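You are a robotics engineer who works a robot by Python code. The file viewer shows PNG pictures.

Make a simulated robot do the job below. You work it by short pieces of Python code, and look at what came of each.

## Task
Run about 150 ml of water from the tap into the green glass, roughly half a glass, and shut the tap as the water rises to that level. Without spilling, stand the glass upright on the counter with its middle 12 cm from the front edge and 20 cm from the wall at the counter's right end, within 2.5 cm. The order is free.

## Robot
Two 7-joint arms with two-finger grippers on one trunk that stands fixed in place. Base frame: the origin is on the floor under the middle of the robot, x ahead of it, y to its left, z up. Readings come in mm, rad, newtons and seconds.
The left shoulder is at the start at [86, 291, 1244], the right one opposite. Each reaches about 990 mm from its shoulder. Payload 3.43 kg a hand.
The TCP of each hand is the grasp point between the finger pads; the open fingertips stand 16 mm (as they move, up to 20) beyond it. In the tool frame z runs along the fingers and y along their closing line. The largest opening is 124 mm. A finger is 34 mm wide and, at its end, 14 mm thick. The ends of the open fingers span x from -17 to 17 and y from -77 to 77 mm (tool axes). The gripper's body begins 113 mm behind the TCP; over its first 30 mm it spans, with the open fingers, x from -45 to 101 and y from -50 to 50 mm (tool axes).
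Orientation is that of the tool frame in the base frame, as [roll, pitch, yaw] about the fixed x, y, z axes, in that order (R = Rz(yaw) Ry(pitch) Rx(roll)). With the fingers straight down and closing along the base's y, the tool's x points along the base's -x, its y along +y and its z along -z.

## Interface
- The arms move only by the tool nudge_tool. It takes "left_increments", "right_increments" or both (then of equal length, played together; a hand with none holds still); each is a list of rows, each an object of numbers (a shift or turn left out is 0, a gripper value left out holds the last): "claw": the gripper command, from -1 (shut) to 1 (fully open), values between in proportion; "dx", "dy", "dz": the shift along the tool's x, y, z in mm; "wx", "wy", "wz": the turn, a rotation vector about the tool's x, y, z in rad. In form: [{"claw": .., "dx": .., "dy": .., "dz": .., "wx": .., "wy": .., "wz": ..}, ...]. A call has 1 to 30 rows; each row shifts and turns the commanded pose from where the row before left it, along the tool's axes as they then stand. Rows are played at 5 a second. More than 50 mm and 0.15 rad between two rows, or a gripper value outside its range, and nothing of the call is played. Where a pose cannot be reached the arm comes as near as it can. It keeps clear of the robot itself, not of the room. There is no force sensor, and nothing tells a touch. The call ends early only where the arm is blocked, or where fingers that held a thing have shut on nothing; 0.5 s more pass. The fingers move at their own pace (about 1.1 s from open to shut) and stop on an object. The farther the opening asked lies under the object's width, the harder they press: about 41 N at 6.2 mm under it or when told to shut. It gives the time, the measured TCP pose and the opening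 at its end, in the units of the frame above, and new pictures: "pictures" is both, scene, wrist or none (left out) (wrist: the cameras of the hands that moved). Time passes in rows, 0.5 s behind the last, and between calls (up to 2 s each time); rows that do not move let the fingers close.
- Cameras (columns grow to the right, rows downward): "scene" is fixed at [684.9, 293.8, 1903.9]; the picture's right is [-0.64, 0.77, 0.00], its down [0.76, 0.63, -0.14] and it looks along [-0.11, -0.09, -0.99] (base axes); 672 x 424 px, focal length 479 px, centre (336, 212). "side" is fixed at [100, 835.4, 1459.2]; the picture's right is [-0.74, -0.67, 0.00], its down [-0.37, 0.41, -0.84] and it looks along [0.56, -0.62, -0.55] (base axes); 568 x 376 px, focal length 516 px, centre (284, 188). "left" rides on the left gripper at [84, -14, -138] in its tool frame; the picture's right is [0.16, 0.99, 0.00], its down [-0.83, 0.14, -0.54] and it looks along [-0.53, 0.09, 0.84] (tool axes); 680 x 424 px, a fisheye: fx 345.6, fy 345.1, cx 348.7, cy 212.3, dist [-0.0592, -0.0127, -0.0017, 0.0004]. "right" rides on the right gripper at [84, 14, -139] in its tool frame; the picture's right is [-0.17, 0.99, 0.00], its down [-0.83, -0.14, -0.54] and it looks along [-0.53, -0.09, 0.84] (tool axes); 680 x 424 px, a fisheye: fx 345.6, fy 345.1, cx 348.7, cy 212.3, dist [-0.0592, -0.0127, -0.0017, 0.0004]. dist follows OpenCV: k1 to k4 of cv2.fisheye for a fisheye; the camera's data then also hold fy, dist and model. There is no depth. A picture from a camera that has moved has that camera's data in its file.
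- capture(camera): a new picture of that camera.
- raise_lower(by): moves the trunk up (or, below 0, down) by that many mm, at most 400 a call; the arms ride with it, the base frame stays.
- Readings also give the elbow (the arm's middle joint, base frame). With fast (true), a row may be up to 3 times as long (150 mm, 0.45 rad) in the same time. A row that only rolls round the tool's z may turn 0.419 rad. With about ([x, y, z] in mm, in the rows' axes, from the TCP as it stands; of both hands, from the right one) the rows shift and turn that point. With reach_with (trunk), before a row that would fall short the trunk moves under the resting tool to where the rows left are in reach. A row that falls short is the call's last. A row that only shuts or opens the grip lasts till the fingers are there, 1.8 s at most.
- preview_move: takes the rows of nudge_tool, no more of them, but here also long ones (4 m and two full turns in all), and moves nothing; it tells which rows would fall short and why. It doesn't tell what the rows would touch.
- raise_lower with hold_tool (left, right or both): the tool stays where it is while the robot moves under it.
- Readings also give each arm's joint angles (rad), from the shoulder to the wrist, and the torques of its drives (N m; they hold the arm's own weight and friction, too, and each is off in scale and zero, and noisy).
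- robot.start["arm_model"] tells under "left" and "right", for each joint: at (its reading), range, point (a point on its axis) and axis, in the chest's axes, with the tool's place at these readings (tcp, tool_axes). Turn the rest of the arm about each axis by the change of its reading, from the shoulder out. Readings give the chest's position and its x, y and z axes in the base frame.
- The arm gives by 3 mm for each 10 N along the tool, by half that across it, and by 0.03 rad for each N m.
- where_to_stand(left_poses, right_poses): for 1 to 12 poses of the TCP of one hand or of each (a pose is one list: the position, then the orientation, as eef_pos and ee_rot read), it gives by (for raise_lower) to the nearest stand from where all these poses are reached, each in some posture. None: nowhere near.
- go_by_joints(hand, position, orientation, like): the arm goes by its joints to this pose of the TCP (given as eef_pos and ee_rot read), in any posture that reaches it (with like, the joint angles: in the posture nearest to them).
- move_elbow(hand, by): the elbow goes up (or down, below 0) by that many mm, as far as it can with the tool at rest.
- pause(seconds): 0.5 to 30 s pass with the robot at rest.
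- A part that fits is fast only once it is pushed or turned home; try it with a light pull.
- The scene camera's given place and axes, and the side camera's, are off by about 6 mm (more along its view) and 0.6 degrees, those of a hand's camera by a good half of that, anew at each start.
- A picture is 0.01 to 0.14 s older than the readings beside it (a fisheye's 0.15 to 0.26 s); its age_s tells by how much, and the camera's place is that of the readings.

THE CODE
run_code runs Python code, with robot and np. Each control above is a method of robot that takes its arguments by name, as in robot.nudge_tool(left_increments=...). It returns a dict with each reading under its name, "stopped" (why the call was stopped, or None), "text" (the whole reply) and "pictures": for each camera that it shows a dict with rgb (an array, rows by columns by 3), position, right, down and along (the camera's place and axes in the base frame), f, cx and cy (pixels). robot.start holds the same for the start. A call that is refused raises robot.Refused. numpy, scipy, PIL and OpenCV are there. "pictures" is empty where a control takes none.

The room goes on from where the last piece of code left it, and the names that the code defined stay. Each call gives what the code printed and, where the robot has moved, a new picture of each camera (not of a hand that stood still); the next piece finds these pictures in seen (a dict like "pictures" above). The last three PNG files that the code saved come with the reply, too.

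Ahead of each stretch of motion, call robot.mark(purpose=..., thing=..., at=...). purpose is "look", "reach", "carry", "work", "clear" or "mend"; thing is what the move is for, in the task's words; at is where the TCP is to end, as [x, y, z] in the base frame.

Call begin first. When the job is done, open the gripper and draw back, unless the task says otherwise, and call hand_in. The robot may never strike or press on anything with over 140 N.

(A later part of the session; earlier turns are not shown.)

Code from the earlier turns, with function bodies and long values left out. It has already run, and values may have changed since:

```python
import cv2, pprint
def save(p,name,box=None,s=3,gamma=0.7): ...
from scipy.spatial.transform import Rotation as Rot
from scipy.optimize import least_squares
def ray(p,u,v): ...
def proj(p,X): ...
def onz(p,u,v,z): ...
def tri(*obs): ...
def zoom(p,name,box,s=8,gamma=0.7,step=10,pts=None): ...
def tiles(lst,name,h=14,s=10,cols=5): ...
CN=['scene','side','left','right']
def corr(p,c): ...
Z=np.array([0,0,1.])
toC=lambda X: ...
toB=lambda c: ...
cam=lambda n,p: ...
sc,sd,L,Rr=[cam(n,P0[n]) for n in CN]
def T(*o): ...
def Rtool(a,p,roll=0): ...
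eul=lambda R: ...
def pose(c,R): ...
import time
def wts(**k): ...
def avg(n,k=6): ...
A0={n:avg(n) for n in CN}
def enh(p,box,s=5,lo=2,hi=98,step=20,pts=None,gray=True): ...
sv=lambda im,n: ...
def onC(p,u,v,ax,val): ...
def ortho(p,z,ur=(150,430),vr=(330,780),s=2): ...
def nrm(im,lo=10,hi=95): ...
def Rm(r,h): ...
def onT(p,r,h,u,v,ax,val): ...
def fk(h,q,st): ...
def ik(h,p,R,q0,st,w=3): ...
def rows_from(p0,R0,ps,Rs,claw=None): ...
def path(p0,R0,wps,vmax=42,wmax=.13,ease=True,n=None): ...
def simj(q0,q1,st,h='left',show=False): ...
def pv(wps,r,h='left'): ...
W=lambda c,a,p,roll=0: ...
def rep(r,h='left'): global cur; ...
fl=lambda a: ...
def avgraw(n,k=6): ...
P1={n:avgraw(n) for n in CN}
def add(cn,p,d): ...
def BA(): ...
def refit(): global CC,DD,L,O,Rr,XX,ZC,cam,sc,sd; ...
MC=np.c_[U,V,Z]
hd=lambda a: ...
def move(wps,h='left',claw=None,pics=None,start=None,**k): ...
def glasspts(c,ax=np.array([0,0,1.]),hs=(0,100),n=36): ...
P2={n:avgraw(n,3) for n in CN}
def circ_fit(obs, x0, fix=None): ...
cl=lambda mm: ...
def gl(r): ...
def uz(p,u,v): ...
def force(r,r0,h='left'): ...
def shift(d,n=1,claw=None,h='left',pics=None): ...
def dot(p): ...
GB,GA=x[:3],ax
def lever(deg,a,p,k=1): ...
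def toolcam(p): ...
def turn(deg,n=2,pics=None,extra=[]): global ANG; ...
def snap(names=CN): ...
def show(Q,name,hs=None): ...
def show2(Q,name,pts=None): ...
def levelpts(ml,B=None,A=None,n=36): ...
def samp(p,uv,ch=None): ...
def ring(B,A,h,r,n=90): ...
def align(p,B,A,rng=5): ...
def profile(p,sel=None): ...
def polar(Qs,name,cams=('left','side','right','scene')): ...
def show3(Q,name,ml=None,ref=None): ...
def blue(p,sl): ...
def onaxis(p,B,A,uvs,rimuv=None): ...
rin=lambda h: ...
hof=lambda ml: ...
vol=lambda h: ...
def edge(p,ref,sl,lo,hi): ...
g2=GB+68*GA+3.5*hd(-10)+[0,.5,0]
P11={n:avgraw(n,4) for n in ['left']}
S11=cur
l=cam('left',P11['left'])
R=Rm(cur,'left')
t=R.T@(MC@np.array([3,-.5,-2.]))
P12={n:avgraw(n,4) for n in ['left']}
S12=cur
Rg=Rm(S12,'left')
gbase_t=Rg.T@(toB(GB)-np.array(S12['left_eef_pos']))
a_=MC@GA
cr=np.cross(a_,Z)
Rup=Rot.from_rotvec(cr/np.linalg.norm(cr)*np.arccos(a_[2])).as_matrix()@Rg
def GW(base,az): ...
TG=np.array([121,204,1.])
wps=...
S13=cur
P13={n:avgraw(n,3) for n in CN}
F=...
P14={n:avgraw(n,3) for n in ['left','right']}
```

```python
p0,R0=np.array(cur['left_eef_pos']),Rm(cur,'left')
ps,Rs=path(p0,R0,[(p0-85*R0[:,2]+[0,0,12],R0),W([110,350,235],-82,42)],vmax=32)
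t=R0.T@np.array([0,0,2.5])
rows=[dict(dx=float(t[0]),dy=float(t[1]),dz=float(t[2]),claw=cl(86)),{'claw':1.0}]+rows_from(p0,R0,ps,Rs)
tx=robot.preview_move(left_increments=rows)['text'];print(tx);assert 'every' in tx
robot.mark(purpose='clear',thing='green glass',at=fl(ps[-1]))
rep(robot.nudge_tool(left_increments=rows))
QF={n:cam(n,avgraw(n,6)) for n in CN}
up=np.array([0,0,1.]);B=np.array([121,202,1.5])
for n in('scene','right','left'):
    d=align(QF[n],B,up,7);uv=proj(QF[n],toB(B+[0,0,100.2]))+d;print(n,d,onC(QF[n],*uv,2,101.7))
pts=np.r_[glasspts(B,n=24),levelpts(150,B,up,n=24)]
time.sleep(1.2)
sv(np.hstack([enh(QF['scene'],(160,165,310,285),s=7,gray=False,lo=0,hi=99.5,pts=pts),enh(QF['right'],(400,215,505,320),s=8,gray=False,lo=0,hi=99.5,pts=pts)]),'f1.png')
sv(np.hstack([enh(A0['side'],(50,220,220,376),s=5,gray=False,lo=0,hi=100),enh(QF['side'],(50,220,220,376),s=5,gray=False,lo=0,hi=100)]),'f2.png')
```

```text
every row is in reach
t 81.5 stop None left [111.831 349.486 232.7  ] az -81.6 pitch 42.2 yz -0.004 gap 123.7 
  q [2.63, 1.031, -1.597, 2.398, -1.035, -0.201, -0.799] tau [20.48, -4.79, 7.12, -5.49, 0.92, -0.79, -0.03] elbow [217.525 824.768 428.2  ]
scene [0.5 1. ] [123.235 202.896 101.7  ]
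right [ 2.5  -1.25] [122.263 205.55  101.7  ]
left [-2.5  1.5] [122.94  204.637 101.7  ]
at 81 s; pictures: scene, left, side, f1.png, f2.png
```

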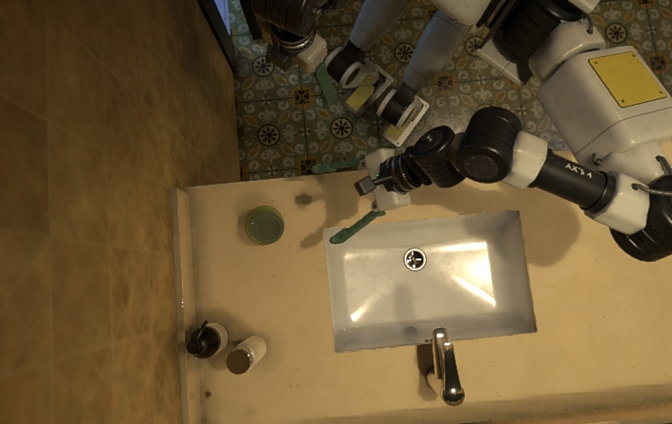

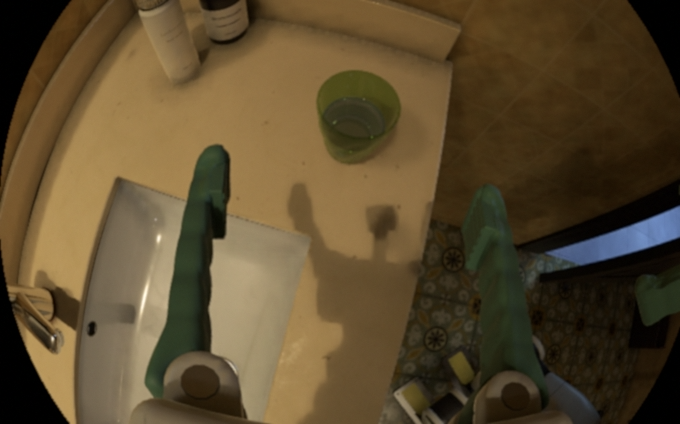

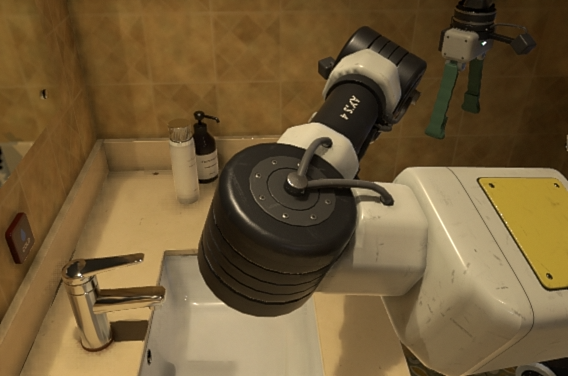

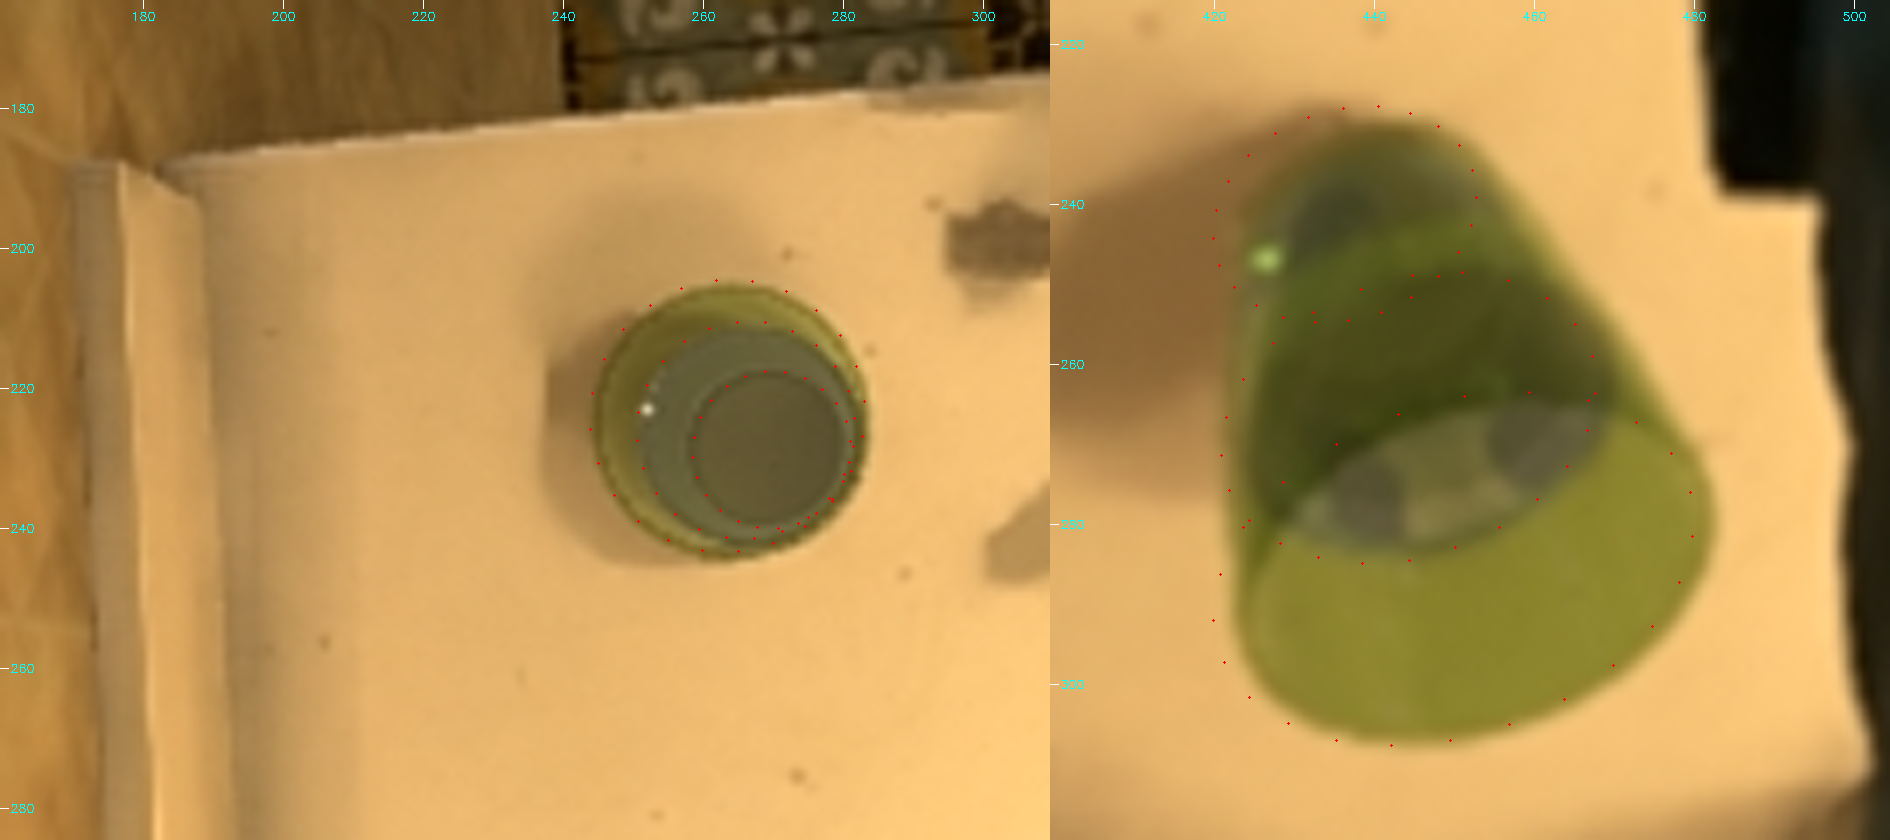

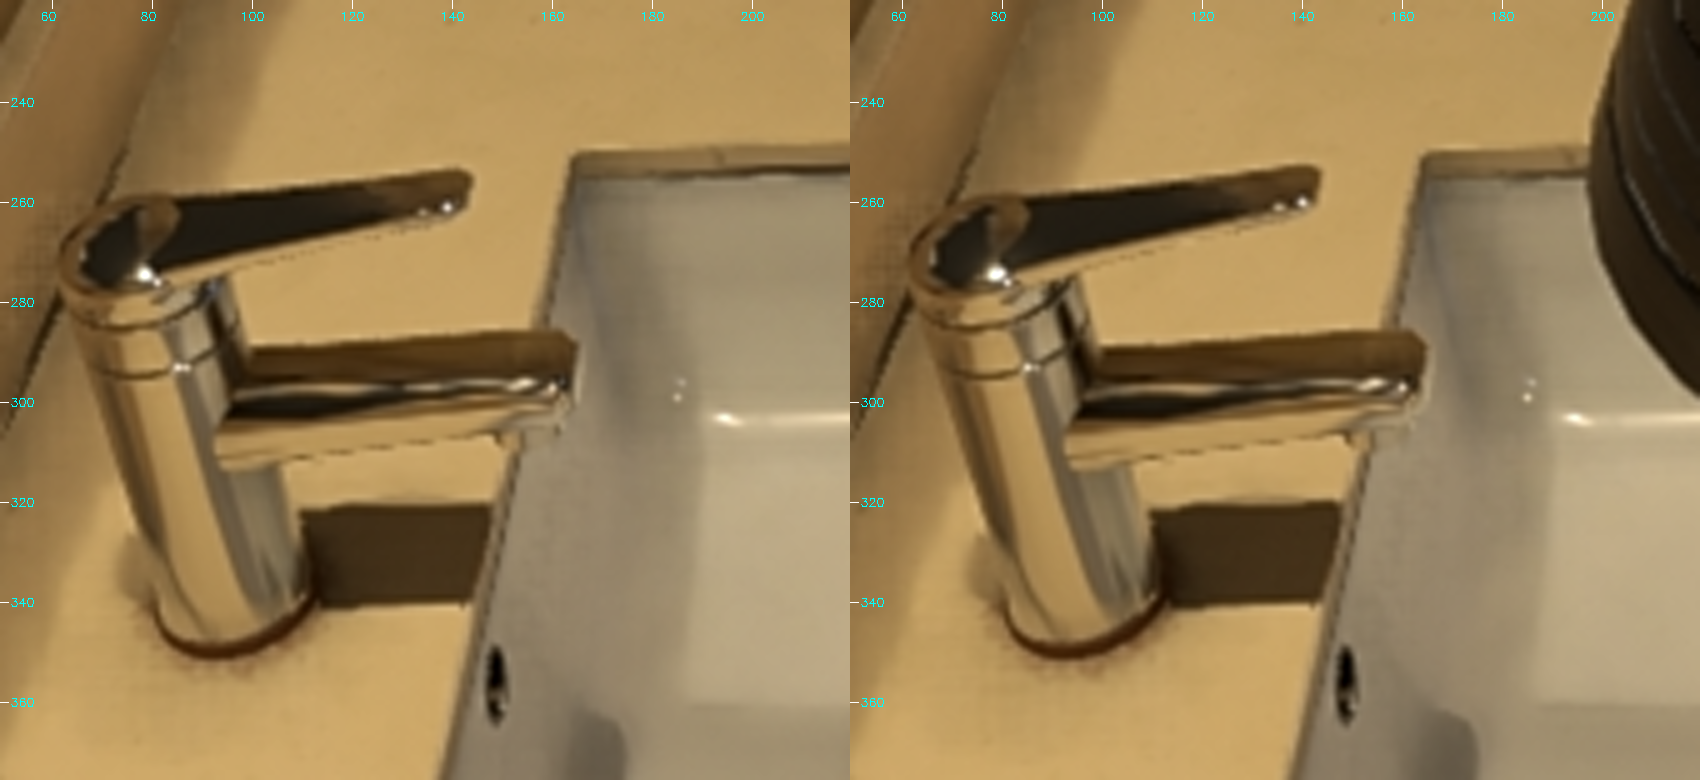

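```python
def sh(a,b,box):
    yy,xx=np.mgrid[box[1]:box[3],box[0]:box[2]];uv=np.stack([xx,yy],-1).astype(float)
    a=dict(rgb=cv2.GaussianBlur(np.asarray(a['rgb'],float),(0,0),.8));b=dict(rgb=cv2.GaussianBlur(np.asarray(b['rgb'],float),(0,0),.8))
    return least_squares(lambda x:(samp(b,uv+x[:2]/2).mean(2)*x[2]+x[3]-samp(a,uv-x[:2]/2).mean(2)).ravel(),[.1,.1,1,0],loss='soft_l1',f_scale=5).x[:2]
d1=sh(A0['side'],QF['side'],(128,249,149,268));d2=sh(A0['scene'],QF['scene'],(446,339,459,358));print(d1,d2)
X=np.array([404,548,171.]);E=np.array([[0,1,0],[.33,0,1]])
J=np.array([np.r_[proj(sd,toB(X+e))-proj(sd,toB(X)),proj(sc,toB(X+e))-proj(sc,toB(X))] for e in E]).T
print('swivel mm, lift mm',np.linalg.lstsq(J,np.r_[d1,d2],rcond=None)[:2]);print(J)
B=np.array([122.8,204.5,1.5])
time.sleep(1.2)
sv(np.hstack([enh(QF['left'],(305,60,415,170),s=8,gray=False,lo=0,hi=99.5,pts=np.r_[glasspts(B,n=24),levelpts(150,B,up,n=24),ring(B,up,9.5,26,24)]),enh(A0['scene'],(425,320,470,408),s=10,gray=False,lo=0,hi=100,step=10),enh(QF['scene'],(425,320,470,408),s=10,gray=False,lo=0,hi=100,step=10)]),'f3.png')
```

```text
[-0.126 -0.797] [-0.803  0.136]
swivel mm, lift mm (array([-1.47 ,  0.381]), array([0.047]))
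[[-0.119 -0.332]
 [ 0.454 -0.513]
 [ 0.514  0.145]
 [-0.054  0.247]]
at 81 s; pictures: f3.png
```

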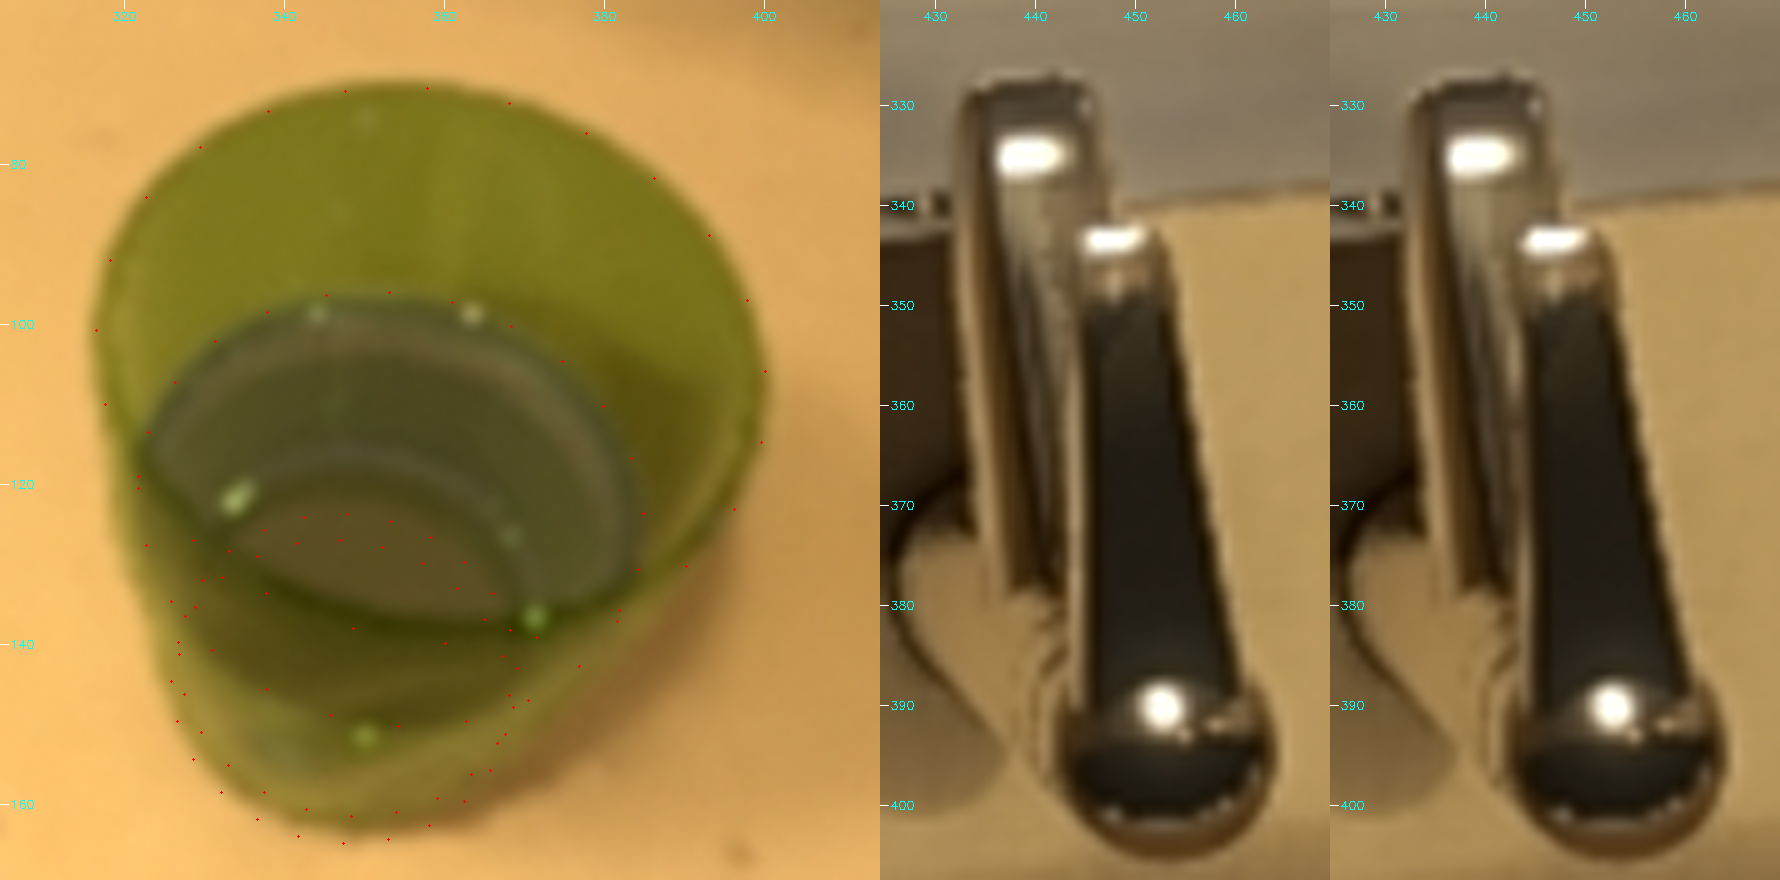

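```python
l=QF['left']
def fitrim(p,uvs,H,B0):
    x,e=circ_fit([(p,u,v,1) for u,v in uvs],np.array([*B0,0,0,H,42.8,25]),[99,99,.001,1e-5,1e-5,.001,5,5]);return x[:3],x[6],e
for H in(99,100.2):
    Bl,rr,e=fitrim(l,[(315.8,100),(323,82),(352,69.3),(385,79),(401,106),(393,127),(362,139),(330,129)],H,B);print(H,Bl,rr,e)
    print(' surface',onaxis(l,Bl,up,[(321.5,117),(330,103.5),(352,96),(375,104),(385,122),(354,151),(334,145),(375,144.5)]))
    print(' bottom',onaxis(l,Bl,up,[(348,120.3),(335,124.5),(363,126),(348,158)]))
    r_=QF['right'];Br,rr,e=fitrim(r_,[(422.3,290),(428,302),(445,307.7),(470,299),(482.8,280),(476,268.5),(460,264.5),(436,271.5)],H,B);print(' R',Br,rr,e)
    print(' surface',onaxis(r_,Br,up,[(441,284.3),(430,281),(424.7,271),(458,279.5),(469.7,264),(454,247.3)]))
l2=cam('left',P2['left']);B2,rr,e=fitrim(l2,[(200.5,114),(206,93),(222,71),(246,55.5),(282,48),(320,56),(345,80),(352.3,104),(344,134),(310,164),(268,172),(235,165),(209,143)],100,[247,120,1.5]);print(B2,rr,e)
time.sleep(1.2)
sv(np.hstack([enh(l2,(235,120,335,215),s=9,gray=False,lo=0,hi=75,step=10,pts=np.r_[ring(B2,up,0,24.7,16),ring(B2,up,9.5,26,16),ring(B2,up,16,27,16)]),enh(l,(310,100,385,171),s=12,gray=False,lo=0,hi=70,step=10)[:852].repeat(1,0)[np.minimum(np.arange(855),851)]]),'f4.png')
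```

```text
99 [123.269 202.659   1.5  ] 42.882653571205225 0.26143126071748796
 surface (array([56.706, 35.667]), np.float64(0.5222596618761433))
 bottom (array([15.3 , 25.78]), np.float64(0.2734034555699612))
 R [125.183 202.964   1.5  ] 41.789914055860606 0.36513142955077554
 surface (array([57.346, 34.702]), np.float64(1.126503996032944))
100.2 [123.256 203.473   1.5  ] 42.70439576004045 0.26140761053806877
 surface (array([58.083, 35.518]), np.float64(0.5200694594306526))
 bottom (array([16.849, 25.672]), np.float64(0.2722496251252654))
 R [124.045 203.664   1.5  ] 41.63173912858094 0.3661415022498192
 surface (array([58.705, 34.569]), np.float64(1.1221992005427013))
[247.53  121.238   1.5  ] 42.48333465187308 0.3019668030857565
at 81 s; pictures: f4.png
```

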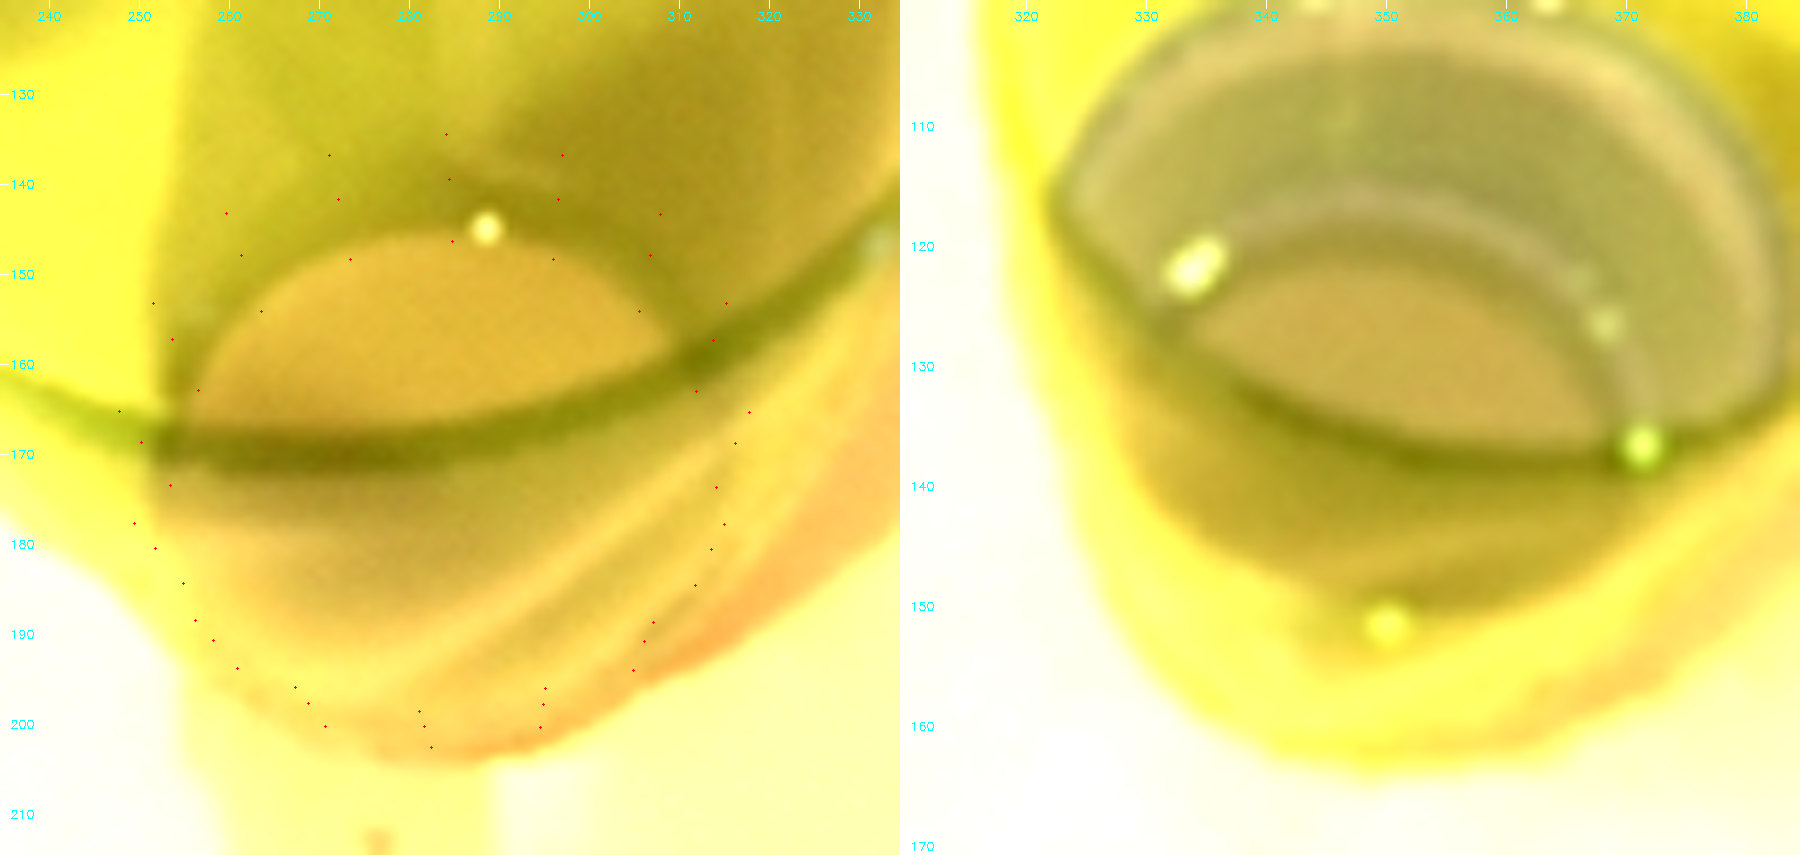

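Request:
hand_in()

```text
Handed in.
```

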